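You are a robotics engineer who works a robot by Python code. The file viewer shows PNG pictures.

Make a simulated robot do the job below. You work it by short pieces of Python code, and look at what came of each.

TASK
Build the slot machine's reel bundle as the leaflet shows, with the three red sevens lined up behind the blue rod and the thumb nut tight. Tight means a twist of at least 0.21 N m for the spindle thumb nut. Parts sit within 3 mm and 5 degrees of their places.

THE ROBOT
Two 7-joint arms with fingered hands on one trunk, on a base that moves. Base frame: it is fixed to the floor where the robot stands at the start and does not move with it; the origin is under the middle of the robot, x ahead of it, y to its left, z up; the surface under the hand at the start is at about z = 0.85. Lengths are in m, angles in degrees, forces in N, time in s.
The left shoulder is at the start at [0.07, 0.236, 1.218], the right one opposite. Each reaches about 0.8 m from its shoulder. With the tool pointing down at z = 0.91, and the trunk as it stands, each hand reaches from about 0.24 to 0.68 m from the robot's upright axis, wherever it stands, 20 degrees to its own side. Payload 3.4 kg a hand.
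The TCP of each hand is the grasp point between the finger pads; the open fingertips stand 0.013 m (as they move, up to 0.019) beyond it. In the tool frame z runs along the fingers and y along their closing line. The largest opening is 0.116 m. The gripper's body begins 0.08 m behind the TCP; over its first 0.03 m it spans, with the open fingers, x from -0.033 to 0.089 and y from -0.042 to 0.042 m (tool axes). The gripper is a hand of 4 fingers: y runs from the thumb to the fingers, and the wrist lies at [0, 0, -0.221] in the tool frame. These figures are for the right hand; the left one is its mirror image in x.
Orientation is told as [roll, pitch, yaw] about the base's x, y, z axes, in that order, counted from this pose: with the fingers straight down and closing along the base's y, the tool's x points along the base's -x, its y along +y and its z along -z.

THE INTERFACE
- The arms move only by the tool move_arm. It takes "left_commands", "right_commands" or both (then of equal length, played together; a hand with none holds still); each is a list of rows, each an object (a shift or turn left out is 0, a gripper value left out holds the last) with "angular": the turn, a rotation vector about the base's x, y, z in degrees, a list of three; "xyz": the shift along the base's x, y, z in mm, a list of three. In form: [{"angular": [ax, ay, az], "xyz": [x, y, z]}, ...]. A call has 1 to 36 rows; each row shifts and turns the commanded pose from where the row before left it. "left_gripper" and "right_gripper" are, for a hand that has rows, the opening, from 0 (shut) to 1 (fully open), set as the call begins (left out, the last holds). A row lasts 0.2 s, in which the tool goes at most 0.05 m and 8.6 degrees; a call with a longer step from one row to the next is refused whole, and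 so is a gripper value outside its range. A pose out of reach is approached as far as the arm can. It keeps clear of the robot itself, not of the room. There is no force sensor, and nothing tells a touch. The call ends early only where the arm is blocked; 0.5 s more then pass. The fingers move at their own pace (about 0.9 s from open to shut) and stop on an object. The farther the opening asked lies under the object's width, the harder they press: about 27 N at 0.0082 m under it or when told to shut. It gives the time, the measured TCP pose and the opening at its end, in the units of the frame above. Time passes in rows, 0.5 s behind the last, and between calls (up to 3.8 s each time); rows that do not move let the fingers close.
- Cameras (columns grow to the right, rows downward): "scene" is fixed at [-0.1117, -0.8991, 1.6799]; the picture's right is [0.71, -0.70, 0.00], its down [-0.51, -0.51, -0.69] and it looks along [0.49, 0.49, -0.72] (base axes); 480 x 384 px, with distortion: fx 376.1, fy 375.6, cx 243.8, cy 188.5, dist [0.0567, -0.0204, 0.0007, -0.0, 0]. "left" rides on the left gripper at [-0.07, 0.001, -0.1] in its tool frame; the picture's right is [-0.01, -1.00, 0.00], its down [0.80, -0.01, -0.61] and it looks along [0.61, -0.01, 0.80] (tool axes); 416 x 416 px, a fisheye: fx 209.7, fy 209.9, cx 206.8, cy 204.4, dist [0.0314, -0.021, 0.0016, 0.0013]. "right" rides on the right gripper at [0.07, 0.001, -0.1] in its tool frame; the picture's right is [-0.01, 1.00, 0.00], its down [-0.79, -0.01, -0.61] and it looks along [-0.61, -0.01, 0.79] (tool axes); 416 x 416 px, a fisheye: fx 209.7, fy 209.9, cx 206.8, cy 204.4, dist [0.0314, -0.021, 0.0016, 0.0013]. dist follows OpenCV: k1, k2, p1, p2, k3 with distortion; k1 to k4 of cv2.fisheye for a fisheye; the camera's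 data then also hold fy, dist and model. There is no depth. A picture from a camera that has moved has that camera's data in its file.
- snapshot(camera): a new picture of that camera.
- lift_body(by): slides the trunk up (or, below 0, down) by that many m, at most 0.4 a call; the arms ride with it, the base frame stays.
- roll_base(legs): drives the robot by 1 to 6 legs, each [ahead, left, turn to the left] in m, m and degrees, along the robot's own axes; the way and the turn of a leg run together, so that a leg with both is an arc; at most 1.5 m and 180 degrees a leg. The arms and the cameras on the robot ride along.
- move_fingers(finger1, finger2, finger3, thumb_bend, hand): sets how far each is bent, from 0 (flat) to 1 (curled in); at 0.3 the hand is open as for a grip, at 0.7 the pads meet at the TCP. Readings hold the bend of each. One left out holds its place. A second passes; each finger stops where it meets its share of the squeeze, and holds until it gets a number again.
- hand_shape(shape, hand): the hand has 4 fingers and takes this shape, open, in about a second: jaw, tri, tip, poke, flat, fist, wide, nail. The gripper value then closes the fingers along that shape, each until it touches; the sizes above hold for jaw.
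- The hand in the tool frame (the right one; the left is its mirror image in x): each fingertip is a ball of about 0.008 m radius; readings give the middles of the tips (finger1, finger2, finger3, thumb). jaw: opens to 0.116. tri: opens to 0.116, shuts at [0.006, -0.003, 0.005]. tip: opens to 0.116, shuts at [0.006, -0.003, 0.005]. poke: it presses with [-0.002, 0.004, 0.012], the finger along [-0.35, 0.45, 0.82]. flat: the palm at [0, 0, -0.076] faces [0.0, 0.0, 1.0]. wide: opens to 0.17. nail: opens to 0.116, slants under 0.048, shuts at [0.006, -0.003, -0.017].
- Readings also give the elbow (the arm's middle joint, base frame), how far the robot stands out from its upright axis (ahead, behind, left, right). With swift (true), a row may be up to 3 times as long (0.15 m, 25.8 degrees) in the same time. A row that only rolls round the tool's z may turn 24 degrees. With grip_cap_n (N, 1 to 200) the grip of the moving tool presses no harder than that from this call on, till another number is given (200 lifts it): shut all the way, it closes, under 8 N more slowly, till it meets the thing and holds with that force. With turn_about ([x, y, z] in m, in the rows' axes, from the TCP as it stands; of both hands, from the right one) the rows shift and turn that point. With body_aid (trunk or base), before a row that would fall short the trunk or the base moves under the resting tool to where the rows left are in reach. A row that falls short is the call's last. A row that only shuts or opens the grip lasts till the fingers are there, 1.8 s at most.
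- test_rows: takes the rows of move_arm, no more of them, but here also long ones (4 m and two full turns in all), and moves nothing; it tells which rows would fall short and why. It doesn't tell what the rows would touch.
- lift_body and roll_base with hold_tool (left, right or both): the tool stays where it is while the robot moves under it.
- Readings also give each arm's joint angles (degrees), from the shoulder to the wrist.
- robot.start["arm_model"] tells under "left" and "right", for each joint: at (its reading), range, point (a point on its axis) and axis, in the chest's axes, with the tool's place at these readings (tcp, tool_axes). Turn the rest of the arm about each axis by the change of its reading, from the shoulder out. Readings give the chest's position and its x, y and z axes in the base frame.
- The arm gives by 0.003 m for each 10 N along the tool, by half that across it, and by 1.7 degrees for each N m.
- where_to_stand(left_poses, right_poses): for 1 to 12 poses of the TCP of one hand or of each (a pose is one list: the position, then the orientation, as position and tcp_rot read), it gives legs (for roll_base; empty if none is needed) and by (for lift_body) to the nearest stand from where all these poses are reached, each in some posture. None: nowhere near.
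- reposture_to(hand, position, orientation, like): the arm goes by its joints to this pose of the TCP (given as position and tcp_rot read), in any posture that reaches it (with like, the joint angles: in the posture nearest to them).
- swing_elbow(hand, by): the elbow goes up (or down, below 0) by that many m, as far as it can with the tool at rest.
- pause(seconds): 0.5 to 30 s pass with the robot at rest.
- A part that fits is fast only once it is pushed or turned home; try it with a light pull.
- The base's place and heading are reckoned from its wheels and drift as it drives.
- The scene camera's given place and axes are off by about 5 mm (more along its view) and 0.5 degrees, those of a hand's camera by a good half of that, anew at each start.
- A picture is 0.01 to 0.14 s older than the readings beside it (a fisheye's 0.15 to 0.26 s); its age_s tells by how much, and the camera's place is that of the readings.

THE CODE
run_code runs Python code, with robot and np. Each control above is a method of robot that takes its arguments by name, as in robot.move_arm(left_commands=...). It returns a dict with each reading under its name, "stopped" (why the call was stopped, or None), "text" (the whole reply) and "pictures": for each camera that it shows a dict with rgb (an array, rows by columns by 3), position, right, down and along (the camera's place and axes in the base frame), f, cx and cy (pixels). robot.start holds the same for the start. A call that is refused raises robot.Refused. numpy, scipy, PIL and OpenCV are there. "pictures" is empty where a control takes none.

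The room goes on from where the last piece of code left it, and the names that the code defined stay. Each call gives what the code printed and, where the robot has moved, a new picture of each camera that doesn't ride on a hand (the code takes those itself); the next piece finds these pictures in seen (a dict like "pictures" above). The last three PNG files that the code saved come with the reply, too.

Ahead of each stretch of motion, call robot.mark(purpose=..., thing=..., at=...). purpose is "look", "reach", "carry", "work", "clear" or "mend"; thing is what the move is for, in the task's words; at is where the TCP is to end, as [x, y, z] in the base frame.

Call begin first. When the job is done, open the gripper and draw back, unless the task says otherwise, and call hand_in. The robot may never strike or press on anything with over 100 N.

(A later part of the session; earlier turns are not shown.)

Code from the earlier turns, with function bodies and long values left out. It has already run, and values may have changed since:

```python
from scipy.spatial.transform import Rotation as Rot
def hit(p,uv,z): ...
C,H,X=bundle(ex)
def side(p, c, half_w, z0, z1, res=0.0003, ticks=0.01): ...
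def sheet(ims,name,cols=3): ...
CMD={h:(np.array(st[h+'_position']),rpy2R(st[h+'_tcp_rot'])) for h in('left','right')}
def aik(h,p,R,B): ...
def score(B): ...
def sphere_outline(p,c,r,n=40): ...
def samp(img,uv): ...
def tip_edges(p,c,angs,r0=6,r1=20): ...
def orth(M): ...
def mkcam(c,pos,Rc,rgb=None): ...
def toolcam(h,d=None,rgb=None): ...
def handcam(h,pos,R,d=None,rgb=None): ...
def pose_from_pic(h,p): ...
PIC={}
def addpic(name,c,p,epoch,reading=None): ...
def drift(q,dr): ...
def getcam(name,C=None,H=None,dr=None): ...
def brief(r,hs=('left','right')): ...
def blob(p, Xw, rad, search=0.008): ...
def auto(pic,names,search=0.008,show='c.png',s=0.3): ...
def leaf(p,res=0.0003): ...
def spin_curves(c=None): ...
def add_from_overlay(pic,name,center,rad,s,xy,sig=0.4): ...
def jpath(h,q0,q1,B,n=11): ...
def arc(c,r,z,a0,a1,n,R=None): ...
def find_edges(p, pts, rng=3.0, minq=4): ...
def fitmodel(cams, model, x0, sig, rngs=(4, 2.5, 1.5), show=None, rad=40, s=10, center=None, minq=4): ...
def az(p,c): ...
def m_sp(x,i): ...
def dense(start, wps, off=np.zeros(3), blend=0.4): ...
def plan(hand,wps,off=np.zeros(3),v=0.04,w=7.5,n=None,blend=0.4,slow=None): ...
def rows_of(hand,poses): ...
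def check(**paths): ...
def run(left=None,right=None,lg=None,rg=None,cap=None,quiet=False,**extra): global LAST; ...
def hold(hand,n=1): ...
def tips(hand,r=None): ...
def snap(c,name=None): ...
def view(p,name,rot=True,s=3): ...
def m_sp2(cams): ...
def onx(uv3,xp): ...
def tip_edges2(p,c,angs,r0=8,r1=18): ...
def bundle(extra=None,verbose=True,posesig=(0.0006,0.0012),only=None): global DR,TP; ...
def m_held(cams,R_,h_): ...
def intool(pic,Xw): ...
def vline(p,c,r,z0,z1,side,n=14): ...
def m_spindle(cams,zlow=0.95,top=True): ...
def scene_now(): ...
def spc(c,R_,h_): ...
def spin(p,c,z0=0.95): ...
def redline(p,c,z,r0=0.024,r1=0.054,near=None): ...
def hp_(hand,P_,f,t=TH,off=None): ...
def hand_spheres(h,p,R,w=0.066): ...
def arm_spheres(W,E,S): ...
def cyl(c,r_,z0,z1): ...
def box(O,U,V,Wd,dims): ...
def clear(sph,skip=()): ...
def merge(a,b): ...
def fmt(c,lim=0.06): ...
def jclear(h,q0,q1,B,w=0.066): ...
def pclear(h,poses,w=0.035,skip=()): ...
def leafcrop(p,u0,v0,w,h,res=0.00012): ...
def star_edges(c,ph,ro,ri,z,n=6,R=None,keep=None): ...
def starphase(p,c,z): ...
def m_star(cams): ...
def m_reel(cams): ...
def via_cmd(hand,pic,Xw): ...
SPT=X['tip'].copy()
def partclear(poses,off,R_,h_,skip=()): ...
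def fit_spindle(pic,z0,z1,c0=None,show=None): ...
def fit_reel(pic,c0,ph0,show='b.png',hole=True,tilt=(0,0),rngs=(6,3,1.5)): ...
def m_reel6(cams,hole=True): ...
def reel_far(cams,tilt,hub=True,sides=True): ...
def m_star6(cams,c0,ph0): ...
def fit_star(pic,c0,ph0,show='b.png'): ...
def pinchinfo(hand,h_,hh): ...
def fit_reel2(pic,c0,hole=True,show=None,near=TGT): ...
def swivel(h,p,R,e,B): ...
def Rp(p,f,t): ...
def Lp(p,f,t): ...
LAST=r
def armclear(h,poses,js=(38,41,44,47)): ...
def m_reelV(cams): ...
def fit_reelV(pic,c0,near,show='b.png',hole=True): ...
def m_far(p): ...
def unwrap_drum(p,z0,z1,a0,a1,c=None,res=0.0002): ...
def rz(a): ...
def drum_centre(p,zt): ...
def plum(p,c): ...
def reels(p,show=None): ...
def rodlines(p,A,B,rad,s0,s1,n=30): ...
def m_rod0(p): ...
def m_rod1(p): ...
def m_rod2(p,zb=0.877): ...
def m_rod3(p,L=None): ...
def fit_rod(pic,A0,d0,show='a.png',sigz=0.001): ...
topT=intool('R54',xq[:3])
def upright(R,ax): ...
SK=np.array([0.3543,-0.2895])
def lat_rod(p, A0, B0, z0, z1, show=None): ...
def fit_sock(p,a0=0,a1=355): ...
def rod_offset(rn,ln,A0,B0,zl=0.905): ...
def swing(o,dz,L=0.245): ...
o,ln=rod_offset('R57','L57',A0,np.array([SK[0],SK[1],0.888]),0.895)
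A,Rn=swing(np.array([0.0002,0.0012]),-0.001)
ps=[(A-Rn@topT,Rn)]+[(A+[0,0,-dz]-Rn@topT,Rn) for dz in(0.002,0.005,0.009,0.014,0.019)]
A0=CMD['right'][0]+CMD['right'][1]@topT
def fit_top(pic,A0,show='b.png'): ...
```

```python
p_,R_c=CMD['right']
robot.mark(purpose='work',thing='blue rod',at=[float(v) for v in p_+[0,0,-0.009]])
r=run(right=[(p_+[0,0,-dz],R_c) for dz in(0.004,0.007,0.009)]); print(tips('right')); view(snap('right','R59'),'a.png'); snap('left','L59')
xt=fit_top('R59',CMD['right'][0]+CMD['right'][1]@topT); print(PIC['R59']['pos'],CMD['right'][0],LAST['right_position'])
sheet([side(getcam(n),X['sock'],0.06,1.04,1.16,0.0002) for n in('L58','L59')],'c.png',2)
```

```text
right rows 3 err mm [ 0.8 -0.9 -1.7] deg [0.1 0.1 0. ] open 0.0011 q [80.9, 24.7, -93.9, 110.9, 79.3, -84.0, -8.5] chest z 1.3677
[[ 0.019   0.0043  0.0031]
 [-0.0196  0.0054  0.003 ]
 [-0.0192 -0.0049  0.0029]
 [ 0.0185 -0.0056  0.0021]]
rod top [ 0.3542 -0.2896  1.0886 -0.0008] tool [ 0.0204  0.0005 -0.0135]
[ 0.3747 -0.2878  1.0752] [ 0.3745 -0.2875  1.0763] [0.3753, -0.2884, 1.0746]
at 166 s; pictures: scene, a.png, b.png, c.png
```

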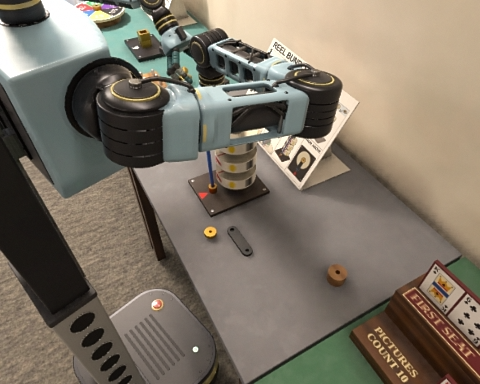

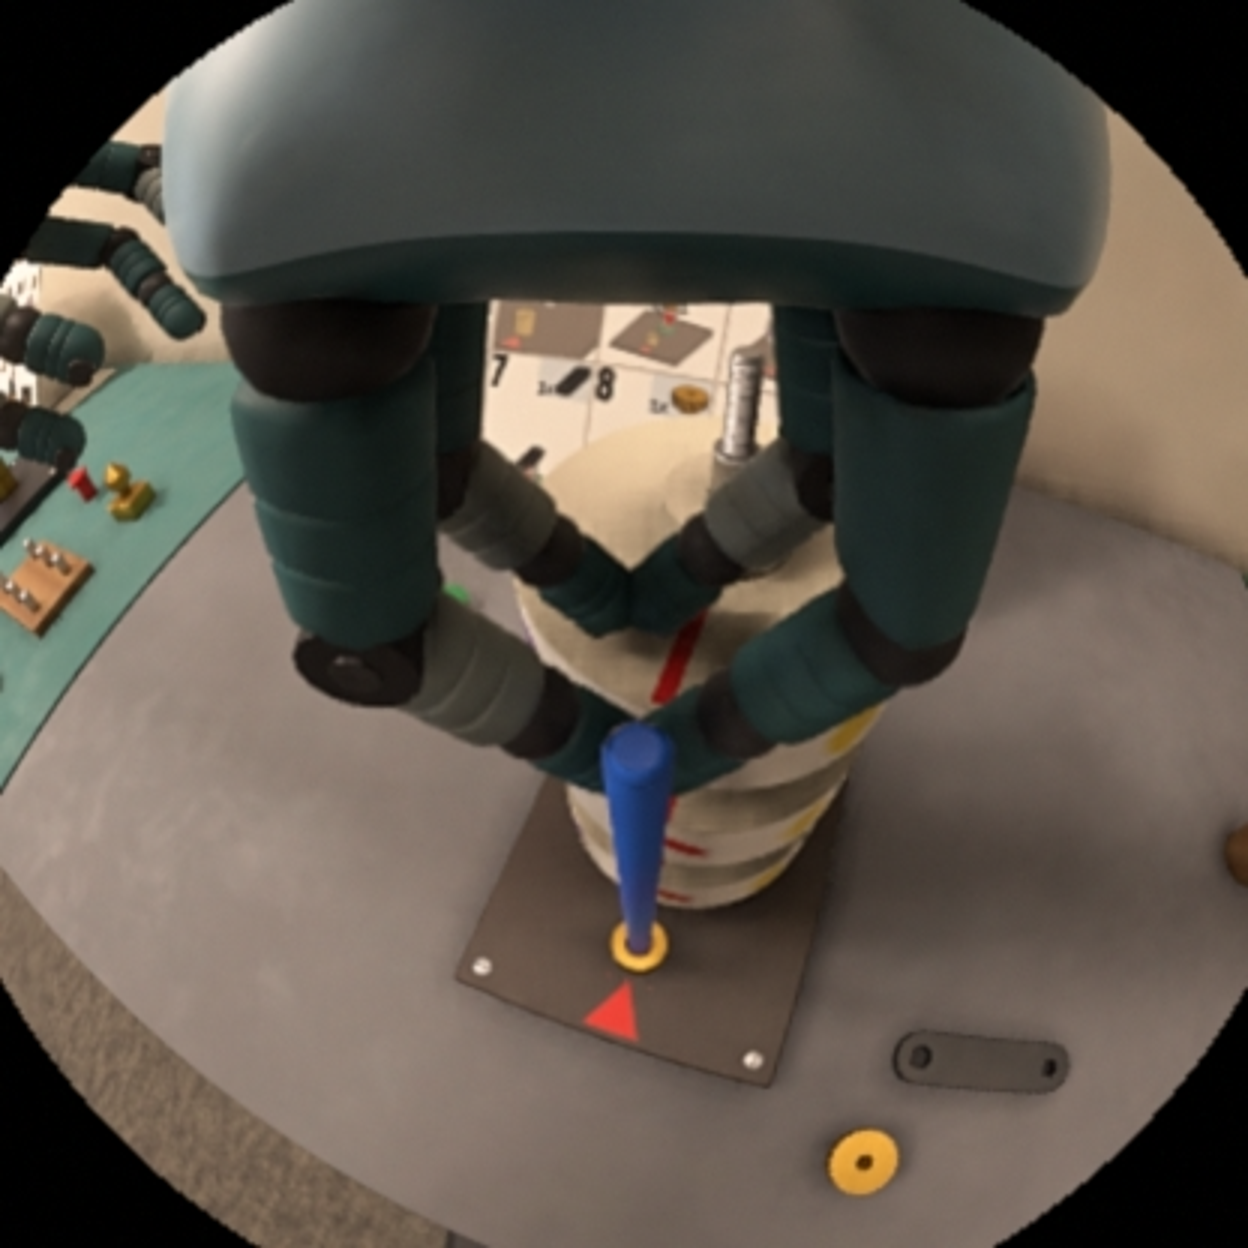

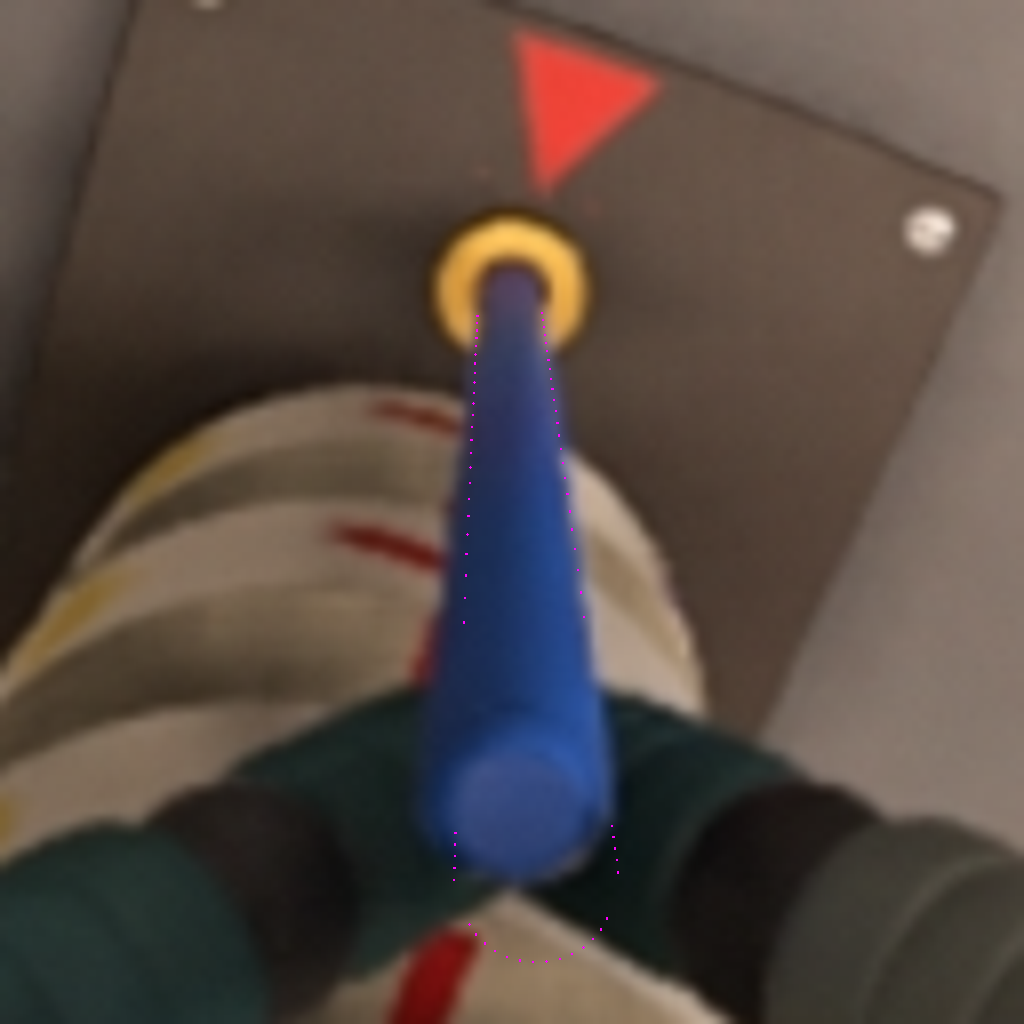

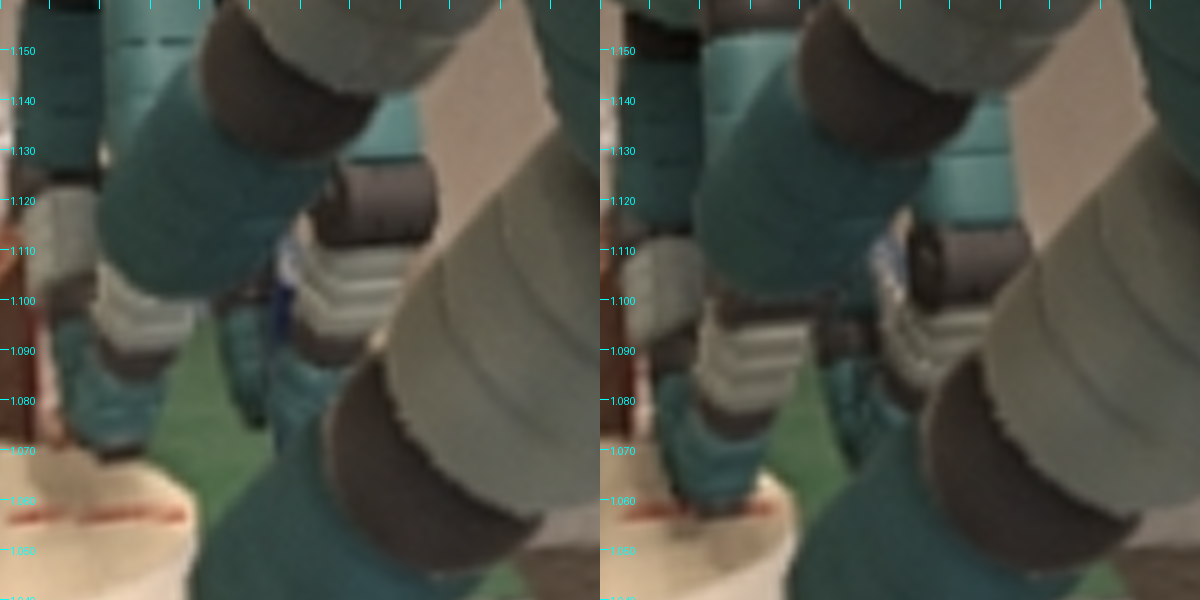

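```python
def fit_top2(pic,A0,show='b.png',sx=0.005,sz=0.005,s0=0.002):
    p=getcam(pic); B=np.array([SK[0]-0.001,SK[1],0.884])
    def f(x,i):
        A=np.array(x[:3]); a=az(p,A); Bx=B+[0,x[3],0]
        return rodlines(p,A,Bx,0.005,s0,0.18,50)+[arc(A,0.0046,0,a+100,a+260,18)]
    x,sd,ims=fitmodel([p],f,list(A0)+[0],[sx,.003,sz,.003],rngs=(4,2.5,1.5),rad=64,s=8,show=show,minq=3); print('rod top',x,sd,'tool',intool(pic,x[:3])); return x
R59=getcam('R59')
for z in(1.094,1.097,1.1): print(z,hit(R59,[416-1-(636+0.5)/3+0.5,416-1-(750+0.5)/3+0.5],z))
xt=fit_top2('R59',hit(R59,[416-1-(636+0.5)/3+0.5,416-1-(750+0.5)/3+0.5],1.096))
sheet([side(getcam(n),X['sock'],0.04,0.85,1.03,0.0002) for n in('L58','L59')],'c.png',2)
for n in('L58','L59'):
    P0,P1,t,sd=lat_rod(getcam(n),[0.354,-0.2898,1.1],[0.354,-0.2898,0.88],0.895,1.0); print(n,P0,P1,np.degrees((P1-P0)@t/0.105))
```

```text
1.094 [ 0.3453 -0.2914  1.094 ]
1.097 [ 0.3438 -0.2915  1.097 ]
1.1 [ 0.3423 -0.2917  1.1   ]
rod top [ 0.3423 -0.2919  1.1004 -0.0005] [0.0003 0.0001 0.0006 0.0001] tool [ 0.0325 -0.0004 -0.0253]
L58 [ 0.354  -0.2898  0.895 ] [ 0.3544 -0.2899  1.    ] -0.19019885549597085
L59 [ 0.3534 -0.2896  0.895 ] [ 0.3503 -0.2884  1.    ] 1.7948192596327108
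at 166 s; pictures: b.png, c.png
```

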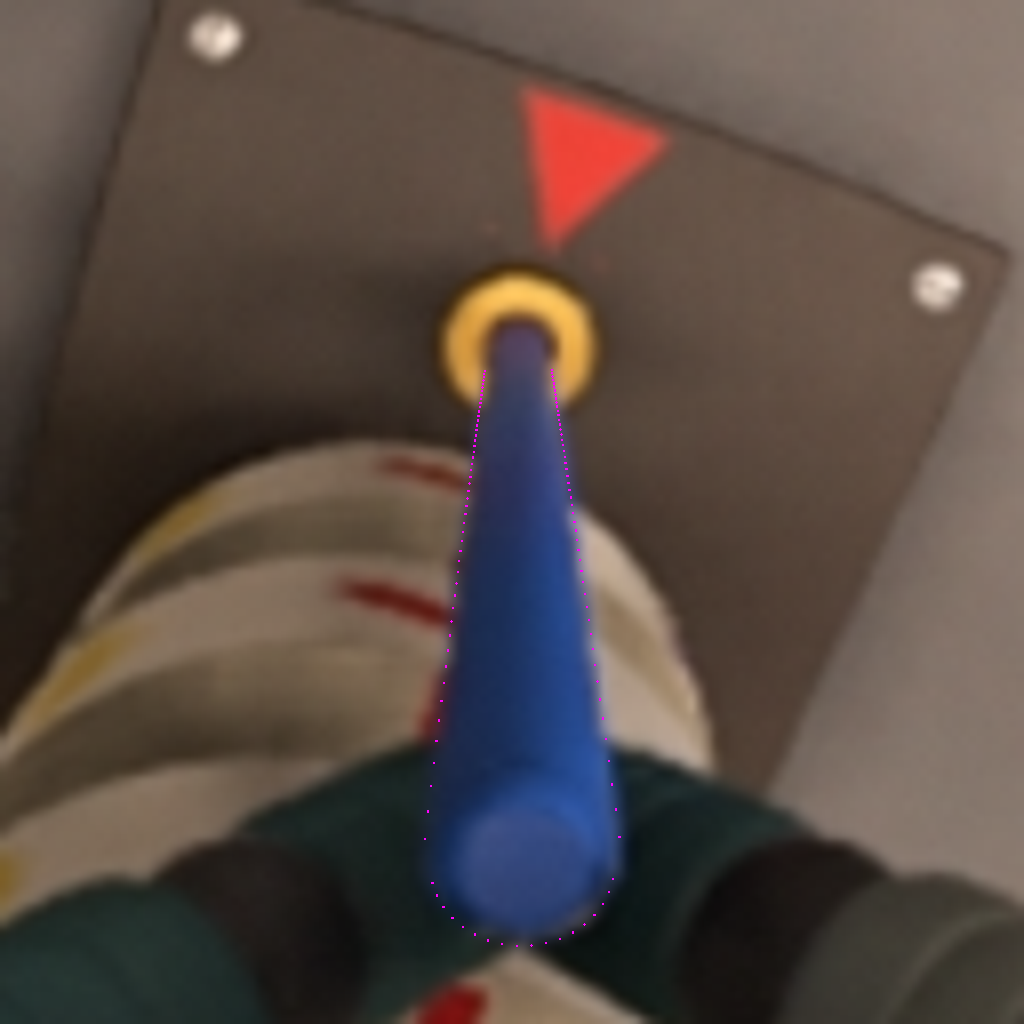

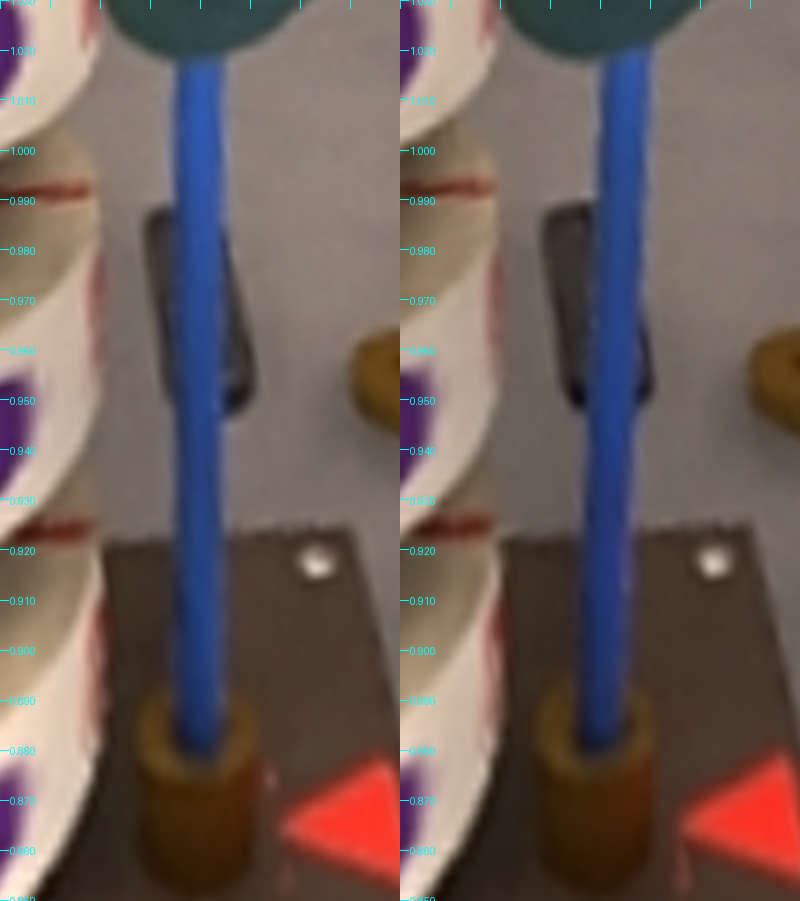

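```python
p_,R_c=CMD['right']
robot.mark(purpose='clear',thing='blue rod',at=[float(v) for v in p_+[0,0,0.005]])
r=run(right=[(p_+[0,0,dz],R_c) for dz in(0.002,0.005,0.005)],rg=0.25,cap=200); print(tips('right')); view(snap('right','R60'),'a.png'); snap('left','L60')
P0,P1,t,sd=lat_rod(getcam('L60'),[0.354,-0.2898,1.1],[0.354,-0.2898,0.88],0.895,1.0); print(P0,P1,np.degrees((P1-P0)@t/0.105))
sheet([side(getcam(n),X['sock'],0.04,0.85,1.13,0.0003) for n in('L59','L60')],'c.png',2)
```

```text
right rows 3 err mm [ 0.2 -1.6 -1.5] deg [ 0.  -0.1  0. ] open 0.0278 q [81.3, 24.8, -93.5, 111.1, 79.9, -84.5, -8.5] chest z 1.3671
[[ 0.0184  0.0214  0.0049]
 [-0.0192  0.0219  0.0052]
 [-0.0185 -0.0222  0.0053]
 [ 0.0196 -0.0216  0.005 ]]
[ 0.3533 -0.2895  0.895 ] [ 0.3505 -0.2885  1.    ] 1.6241209967425227
at 167 s; pictures: scene, a.png, c.png
```

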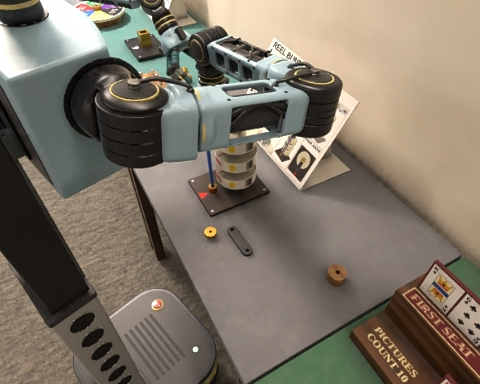

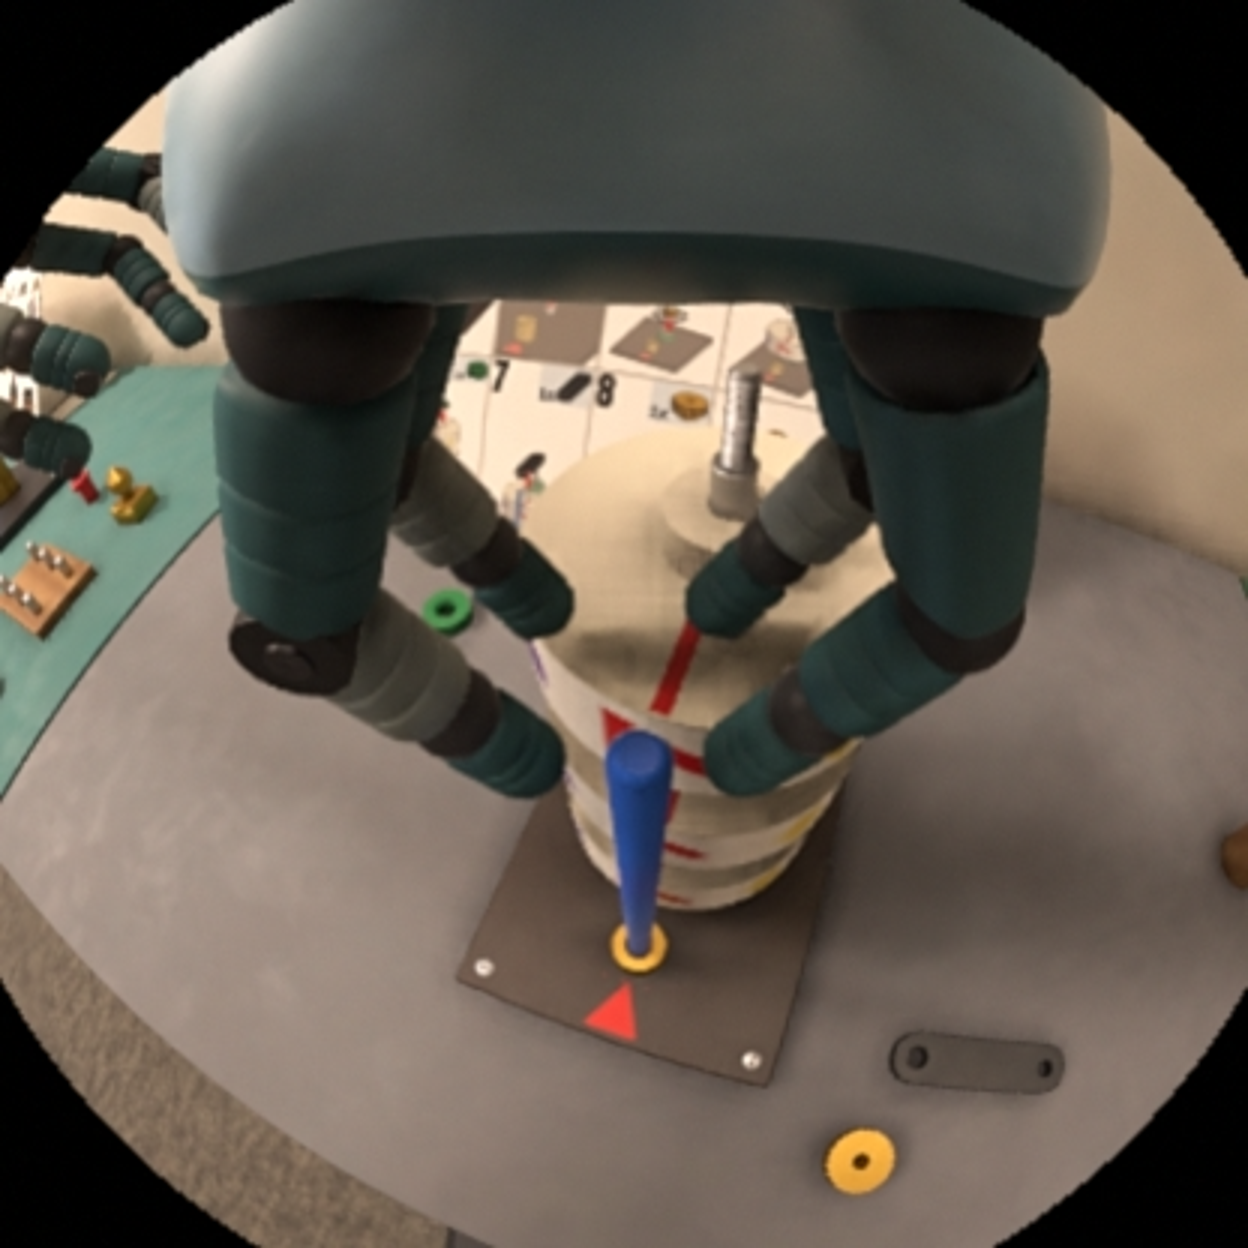

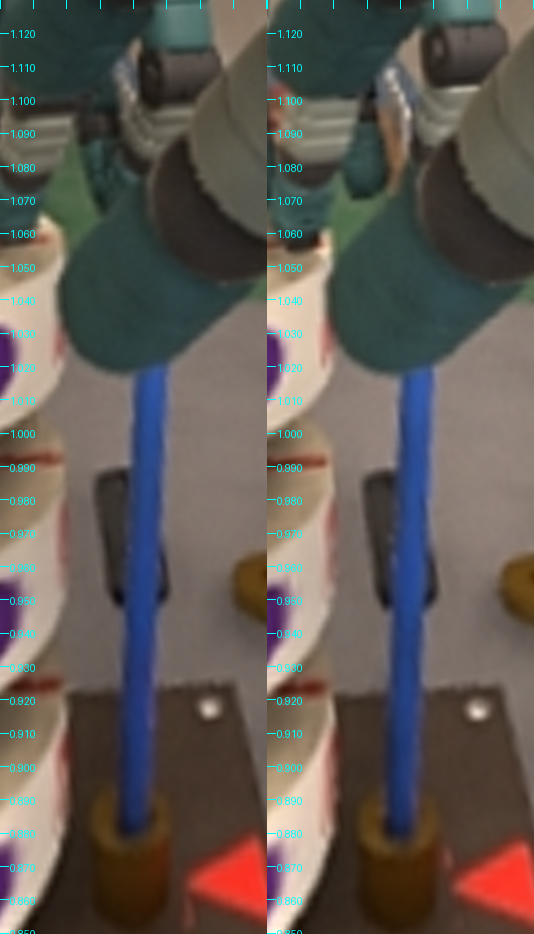

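```python
R60=getcam('R60')
xa=fit_top2('R60',hit(R60,[416-(639+0.5)/3-0.5,416-(757+0.5)/3-0.5],1.0945),sz=0.0003)
xb=fit_top2('R60',xa[:3],None,sz=0.01)
print(fit_spindle('R60',1.087,1.108))
sp=getcam('R60')
def fit_tip(p,show=None):
    def f(x,i):
        c=[x[0],x[1],0]; a=az(p,c)
        return [vline(p,c,0.004,1.088,1.108,s_,14) for s_ in(1,-1)]+[vline(p,c,0.006,1.074,1.082,s_,6) for s_ in(1,-1)]+[arc(c,0.0036,x[2],a+110,a+250,10)]
    x,sd,ims=fitmodel([p],f,[SPT[0],SPT[1],1.111],[.002,.002,.002],rngs=(3,2,1.2),rad=30,s=14,show=show,minq=3); return x,sd
print(fit_tip(sp,'a.png'))
```

```text
rod top [ 0.3448 -0.2923  1.098  -0.001 ] [0.0003 0.0001 0.0006 0.0001] tool [ 0.0302 -0.0008 -0.018 ]
rod top [ 0.3446 -0.2923  1.0983 -0.001 ] [0.0003 0.0001 0.0006 0.0001] tool [ 0.0304 -0.0008 -0.0184]
R60 spindle [ 0.4295 -0.3114  0.0043] az 173
(array([ 0.4295, -0.3114,  0.0043]), array([-0.1248, -0.9922]))
(array([ 0.431 , -0.3102,  1.1103]), array([0.0014, 0.0002, 0.0007]))
at 167 s; pictures: b.png, a.png
```

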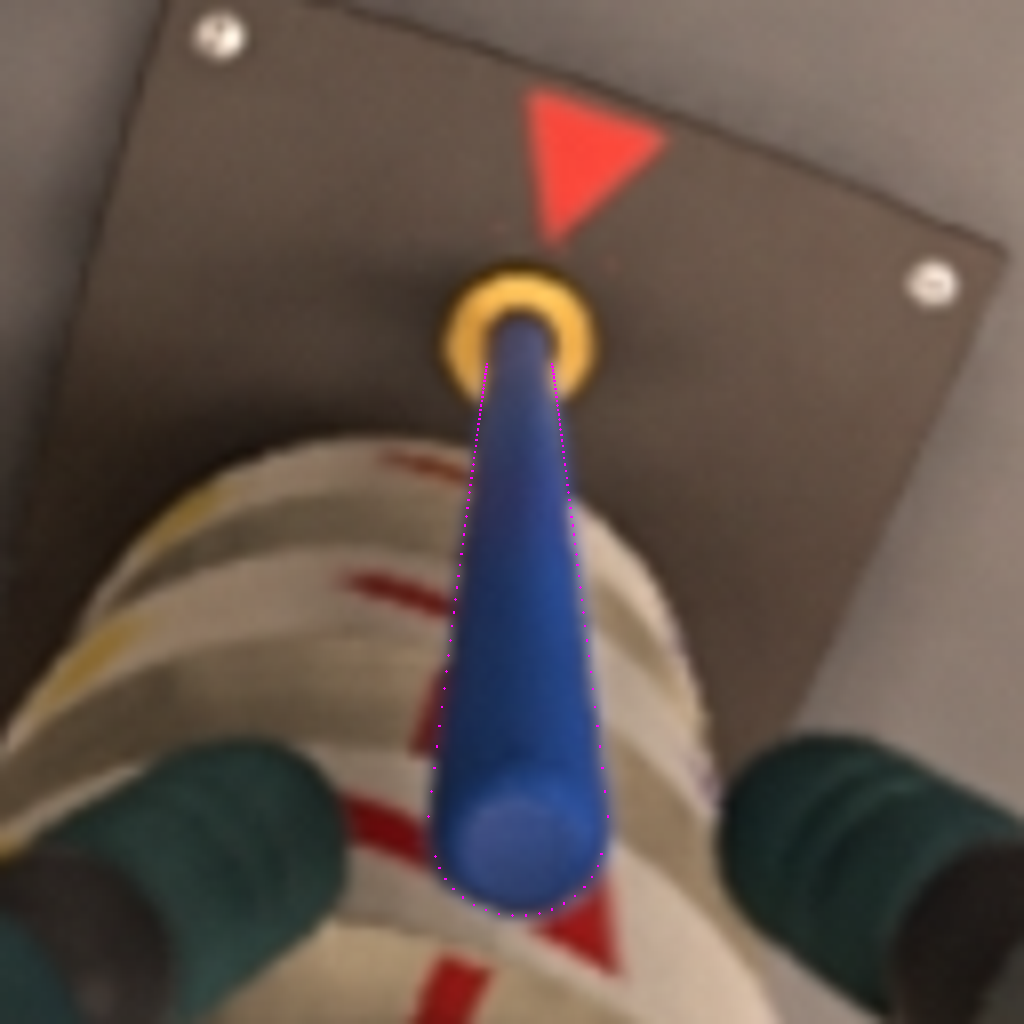

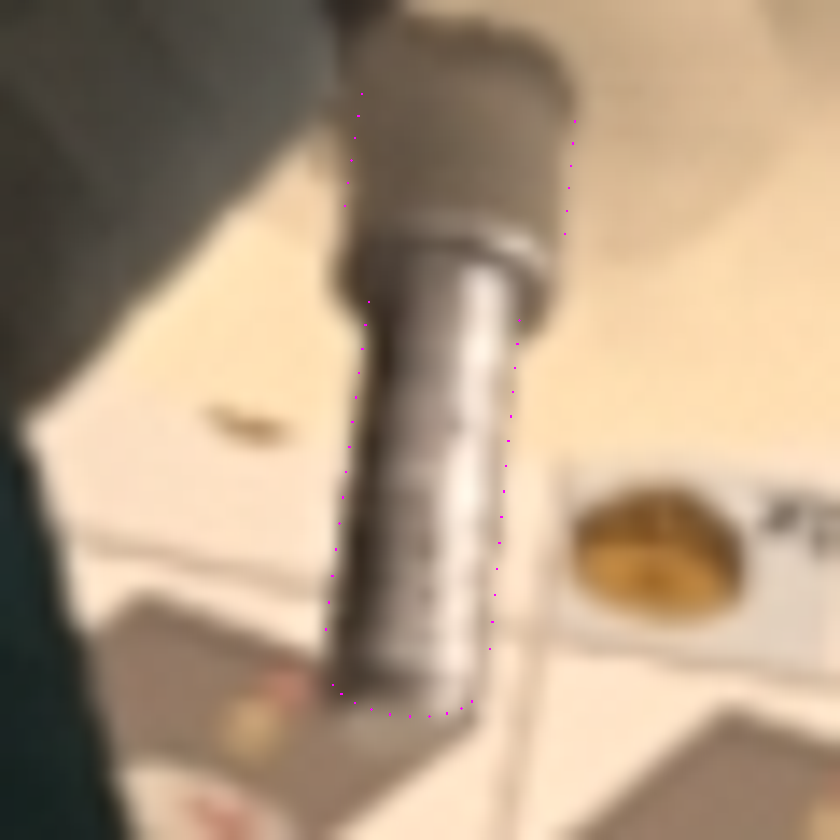

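```python
p_,R_c=CMD['right']; pn=p_+R_c@[0.0094,-0.0007,0]+[0,0,0.003]
robot.mark(purpose='mend',thing='blue rod',at=[float(v) for v in pn])
r=run(right=[((p_+pn)/2,R_c),(pn,R_c)])
view(snap('right','R61'),'a.png')
xa=fit_top2('R61',xa[:3]+[0.001,0,-0.002],None,sz=0.002)
e=intool('R61',xa[:3]); print(e)
```

```text
right rows 2 err mm [ 1.1 -1.3 -1.4] deg [ 0.  -0.1  0. ] open 0.0282 q [81.5, 25.4, -93.3, 113.3, 79.9, -85.0, -6.9] chest z 1.3671
rod top [ 0.344  -0.2927  1.0973 -0.0008] [0.0004 0.0001 0.0007 0.0001] tool [ 0.0218 -0.0006 -0.0144]
[ 0.0218 -0.0006 -0.0144]
at 168 s; pictures: scene, a.png
```

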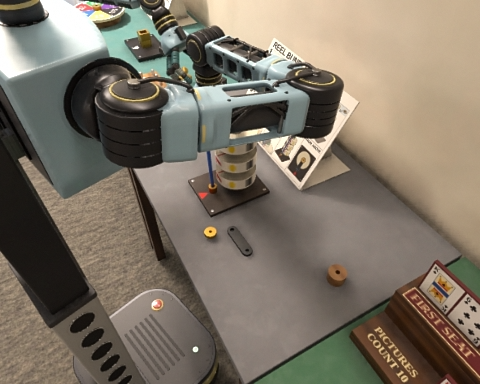

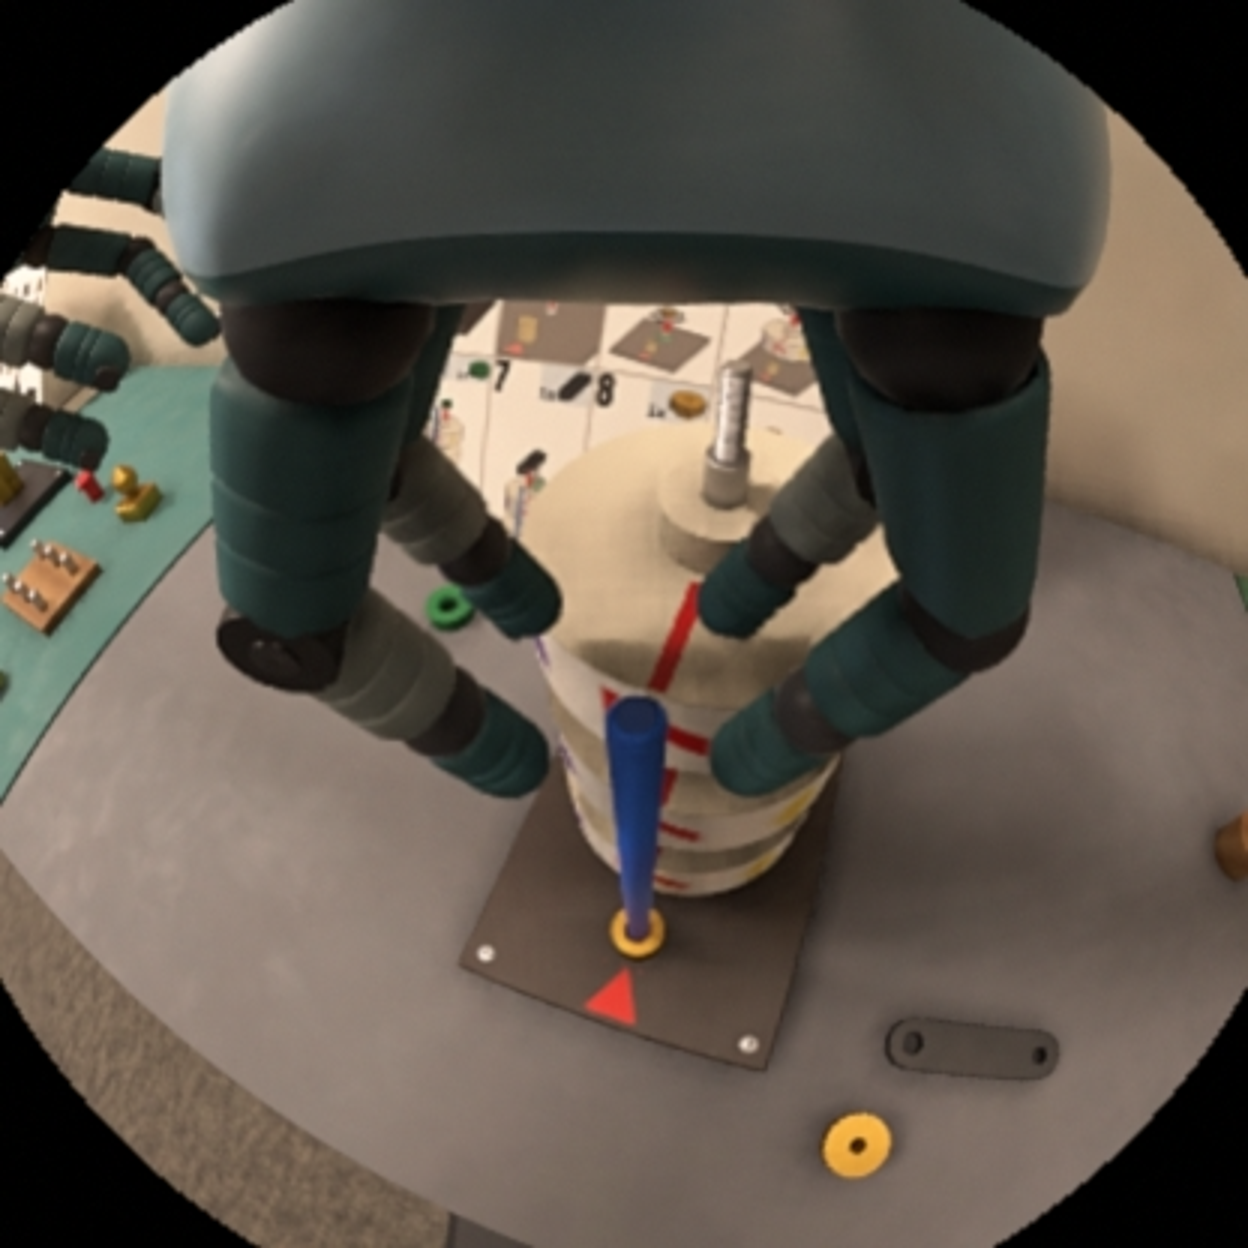

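```python
p_,R_c=CMD['right']; pn=p_+R_c@[0.0016,-0.0005,0]
mv=np.array([0.0083,0.0020,0.0])
r=run(right=[(pn,R_c)]*4+[(pn+mv*k,R_c) for k in(0.3,0.7,1.0)],rg=0.05,cap=10); print(tips('right'))
view(snap('right','R62'),'a.png'); snap('left','L62')
P0,P1,t,sd=lat_rod(getcam('L62'),[0.354,-0.2898,1.1],[0.354,-0.2898,0.88],0.895,1.0); print(P0,P1,np.degrees((P1-P0)@t/0.105))
xt=fit_top('R62',CMD['right'][0]+CMD['right'][1]@[0.0195,0,-0.013])
```

```text
right rows 7 err mm [-1.4 -0.6 -0.5] deg [ 0.  -0.1  0. ] open 0.007 q [81.5, 24.9, -93.0, 111.8, 80.2, -85.1, -7.9] chest z 1.3671
[[ 0.0192  0.0108  0.0038]
 [-0.0194  0.007   0.002 ]
 [-0.0195 -0.0058  0.0027]
 [ 0.0191 -0.01    0.0043]]
[ 0.3542 -0.2899  0.895 ] [ 0.3535 -0.2896  1.    ] 0.3855805126661529
rod top [ 0.3527 -0.2888  1.0988 -0.0002] tool [ 0.0186  0.0013 -0.0151]
at 170 s; pictures: scene, a.png, b.png
```

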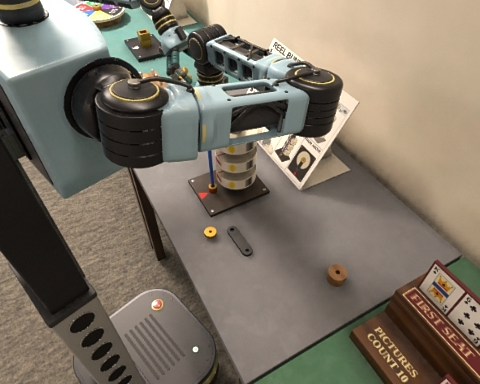

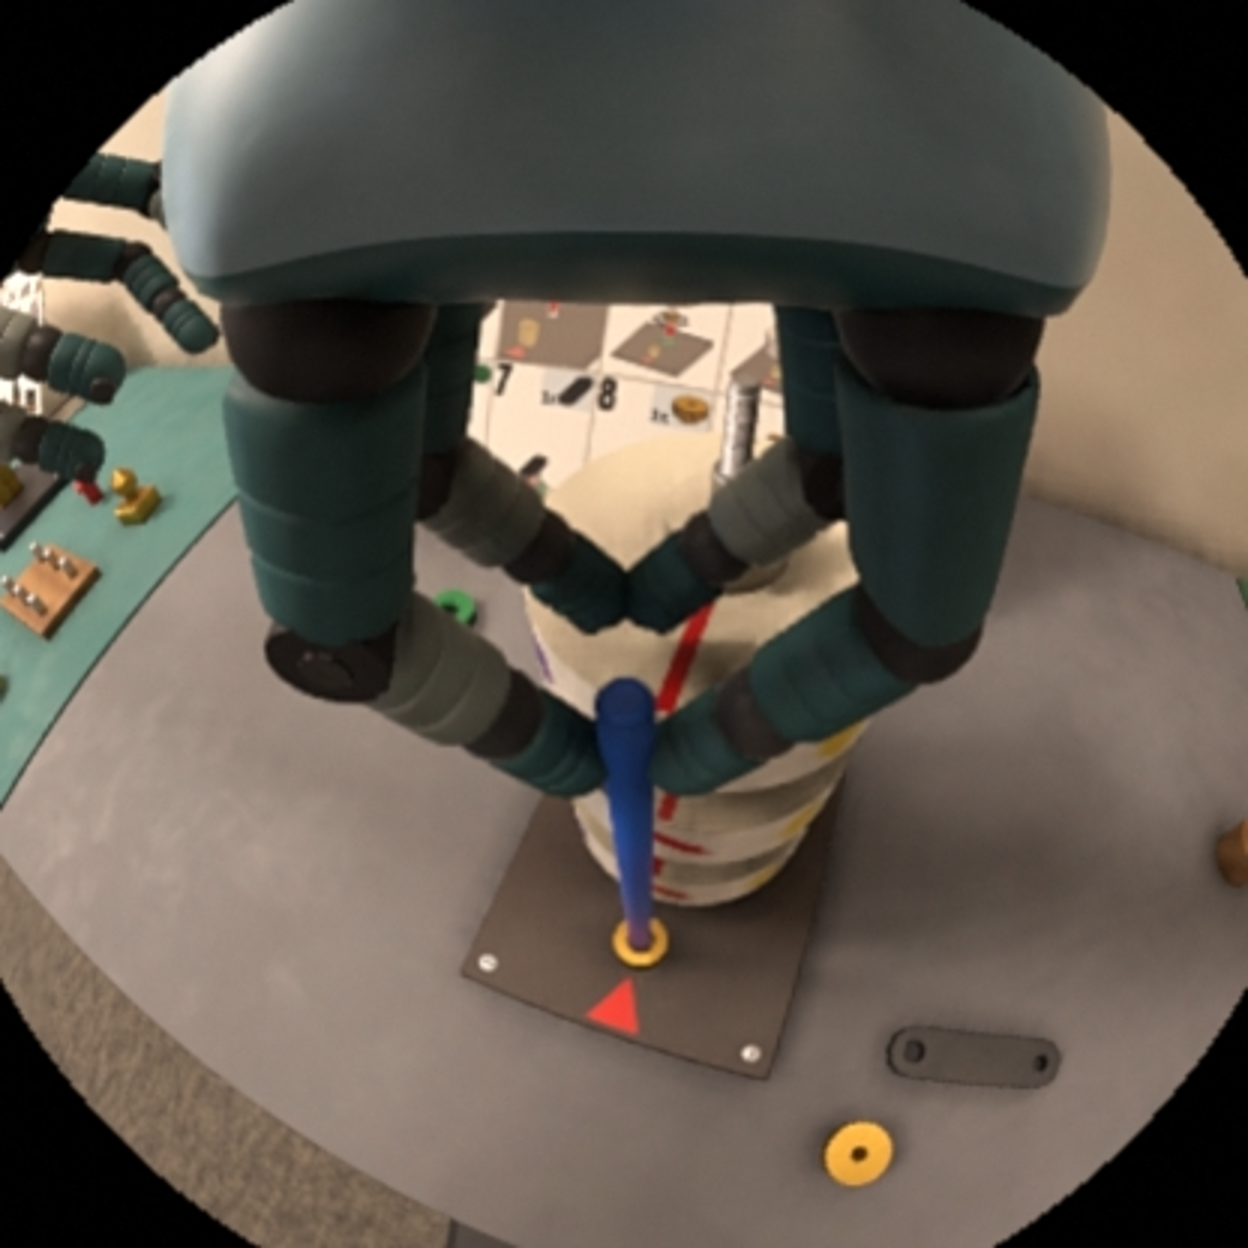

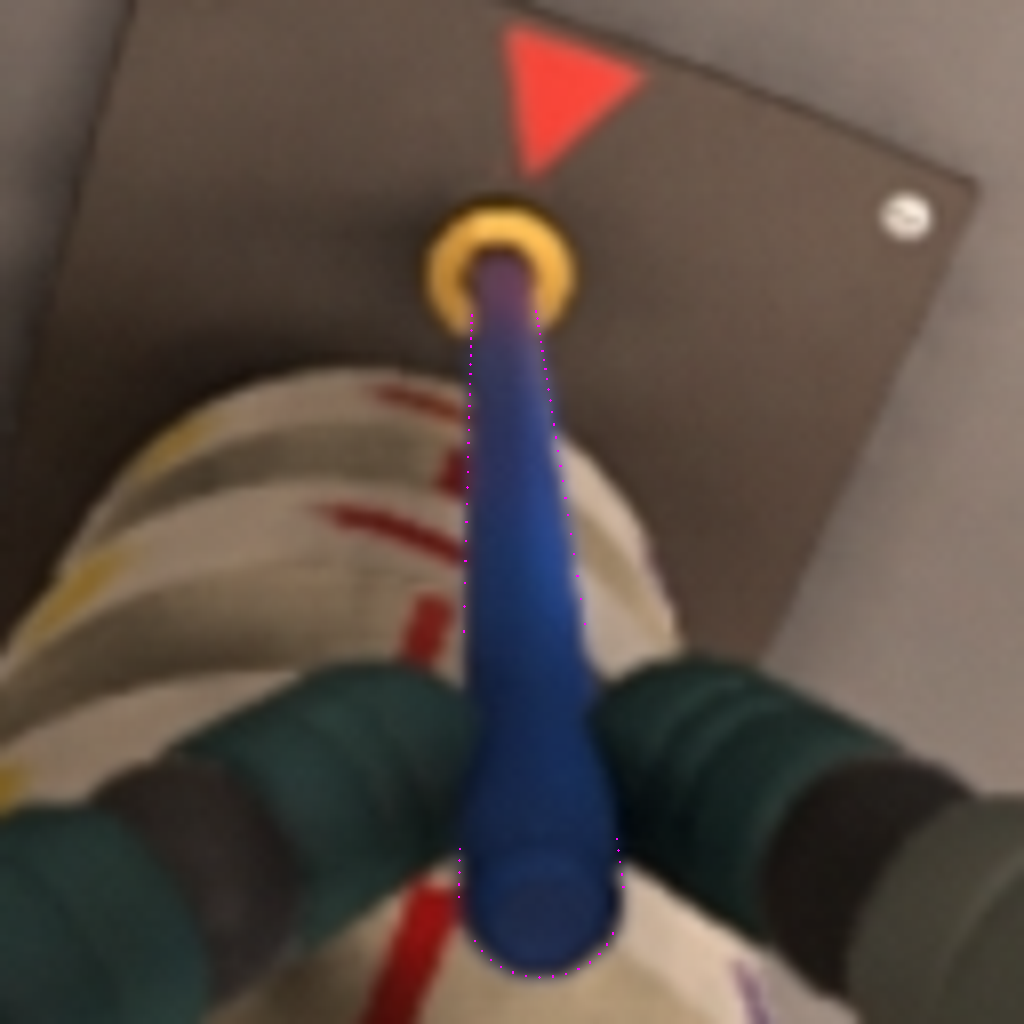

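```python
p_,R_c=CMD['right']
r=run(right=[(p_+[0.0010,-0.0006,-dz],R_c) for dz in(0.002,0.004)]); print(tips('right'))
snap('right','R63'); snap('left','L63')
P0,P1,t,sd=lat_rod(getcam('L63'),[0.354,-0.2898,1.1],[0.354,-0.2898,0.88],0.895,1.0); print(P0,P1,np.degrees((P1-P0)@t/0.105))
xt=fit_top('R63',CMD['right'][0]+CMD['right'][1]@[0.0186,0.001,-0.0155])
```

```text
right rows 2 err mm [0.4 0.5 0. ] deg [0. 0. 0.] open 0.0068 q [81.1, 24.7, -93.3, 111.2, 79.8, -84.7, -8.3] chest z 1.3671
[[ 0.0193  0.0084  0.0029]
 [-0.019   0.0069  0.0033]
 [-0.0192 -0.0062  0.0018]
 [ 0.0189 -0.0091  0.003 ]]
[ 0.3544 -0.2899  0.895 ] [ 0.3545 -0.29    1.    ] -0.055889679389973586
rod top [ 0.3551 -0.2889  1.0975 -0.0008] tool [ 0.0181  0.0012 -0.0178]
at 171 s; pictures: scene, b.png
```

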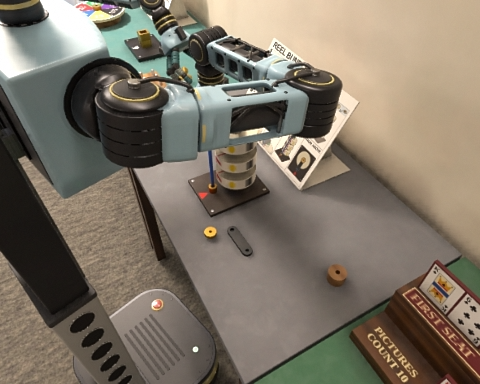

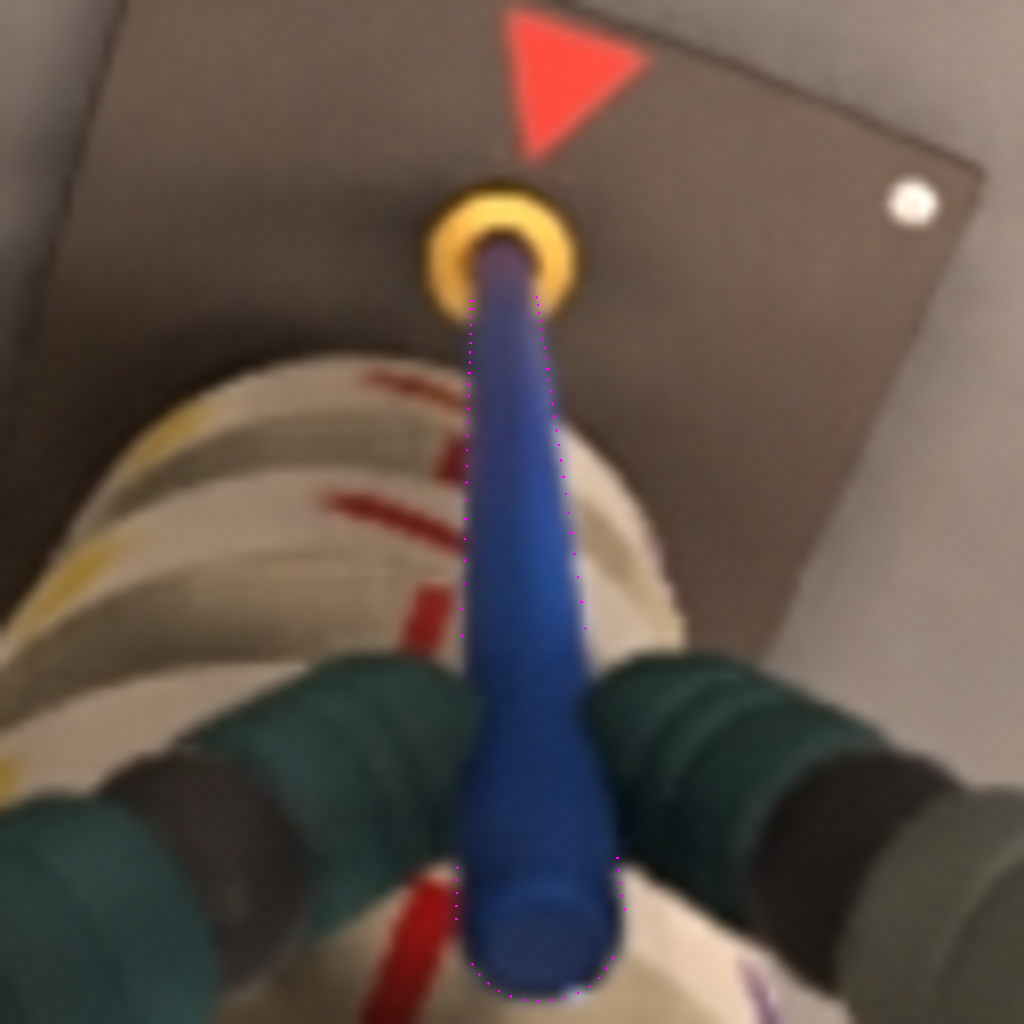

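```python
p_,R_c=CMD['right']
robot.mark(purpose='clear',thing='blue rod',at=[float(v) for v in p_+[0,0,0.04]])
r=run(right=[(p_+[-0.0003,-0.0003,dz],R_c) for dz in(0.002,0.003,0.003)],rg=0.28,cap=200); print(tips('right'))
view(snap('right','R64'),'a.png'); snap('left','L64')
P0,P1,t,sd=lat_rod(getcam('L64'),[0.354,-0.2898,1.1],[0.354,-0.2898,0.88],0.895,1.0); print(P0,P1,np.degrees((P1-P0)@t/0.105))
xa=fit_top2('R64',[0.354,-0.2895,1.097],sz=0.0005)
```

```text
right rows 3 err mm [ 0.8 -0.4 -1.9] deg [ 0.  -0.1  0. ] open 0.0316 q [81.3, 25.0, -93.1, 111.6, 79.9, -84.9, -8.2] chest z 1.3671
[[ 0.0201  0.0228  0.0037]
 [-0.0185  0.0241  0.0051]
 [-0.019  -0.0231  0.0052]
 [ 0.0185 -0.0239  0.0044]]
[ 0.3546 -0.29    0.895 ] [ 0.3548 -0.2901  1.    ] -0.1453711251252654
rod top [ 0.3566 -0.2896  1.0966 -0.0007] [0.0004 0.0001 0.0005 0.0001] tool [ 0.0164  0.0012 -0.0147]
at 173 s; pictures: scene, a.png, b.png
```

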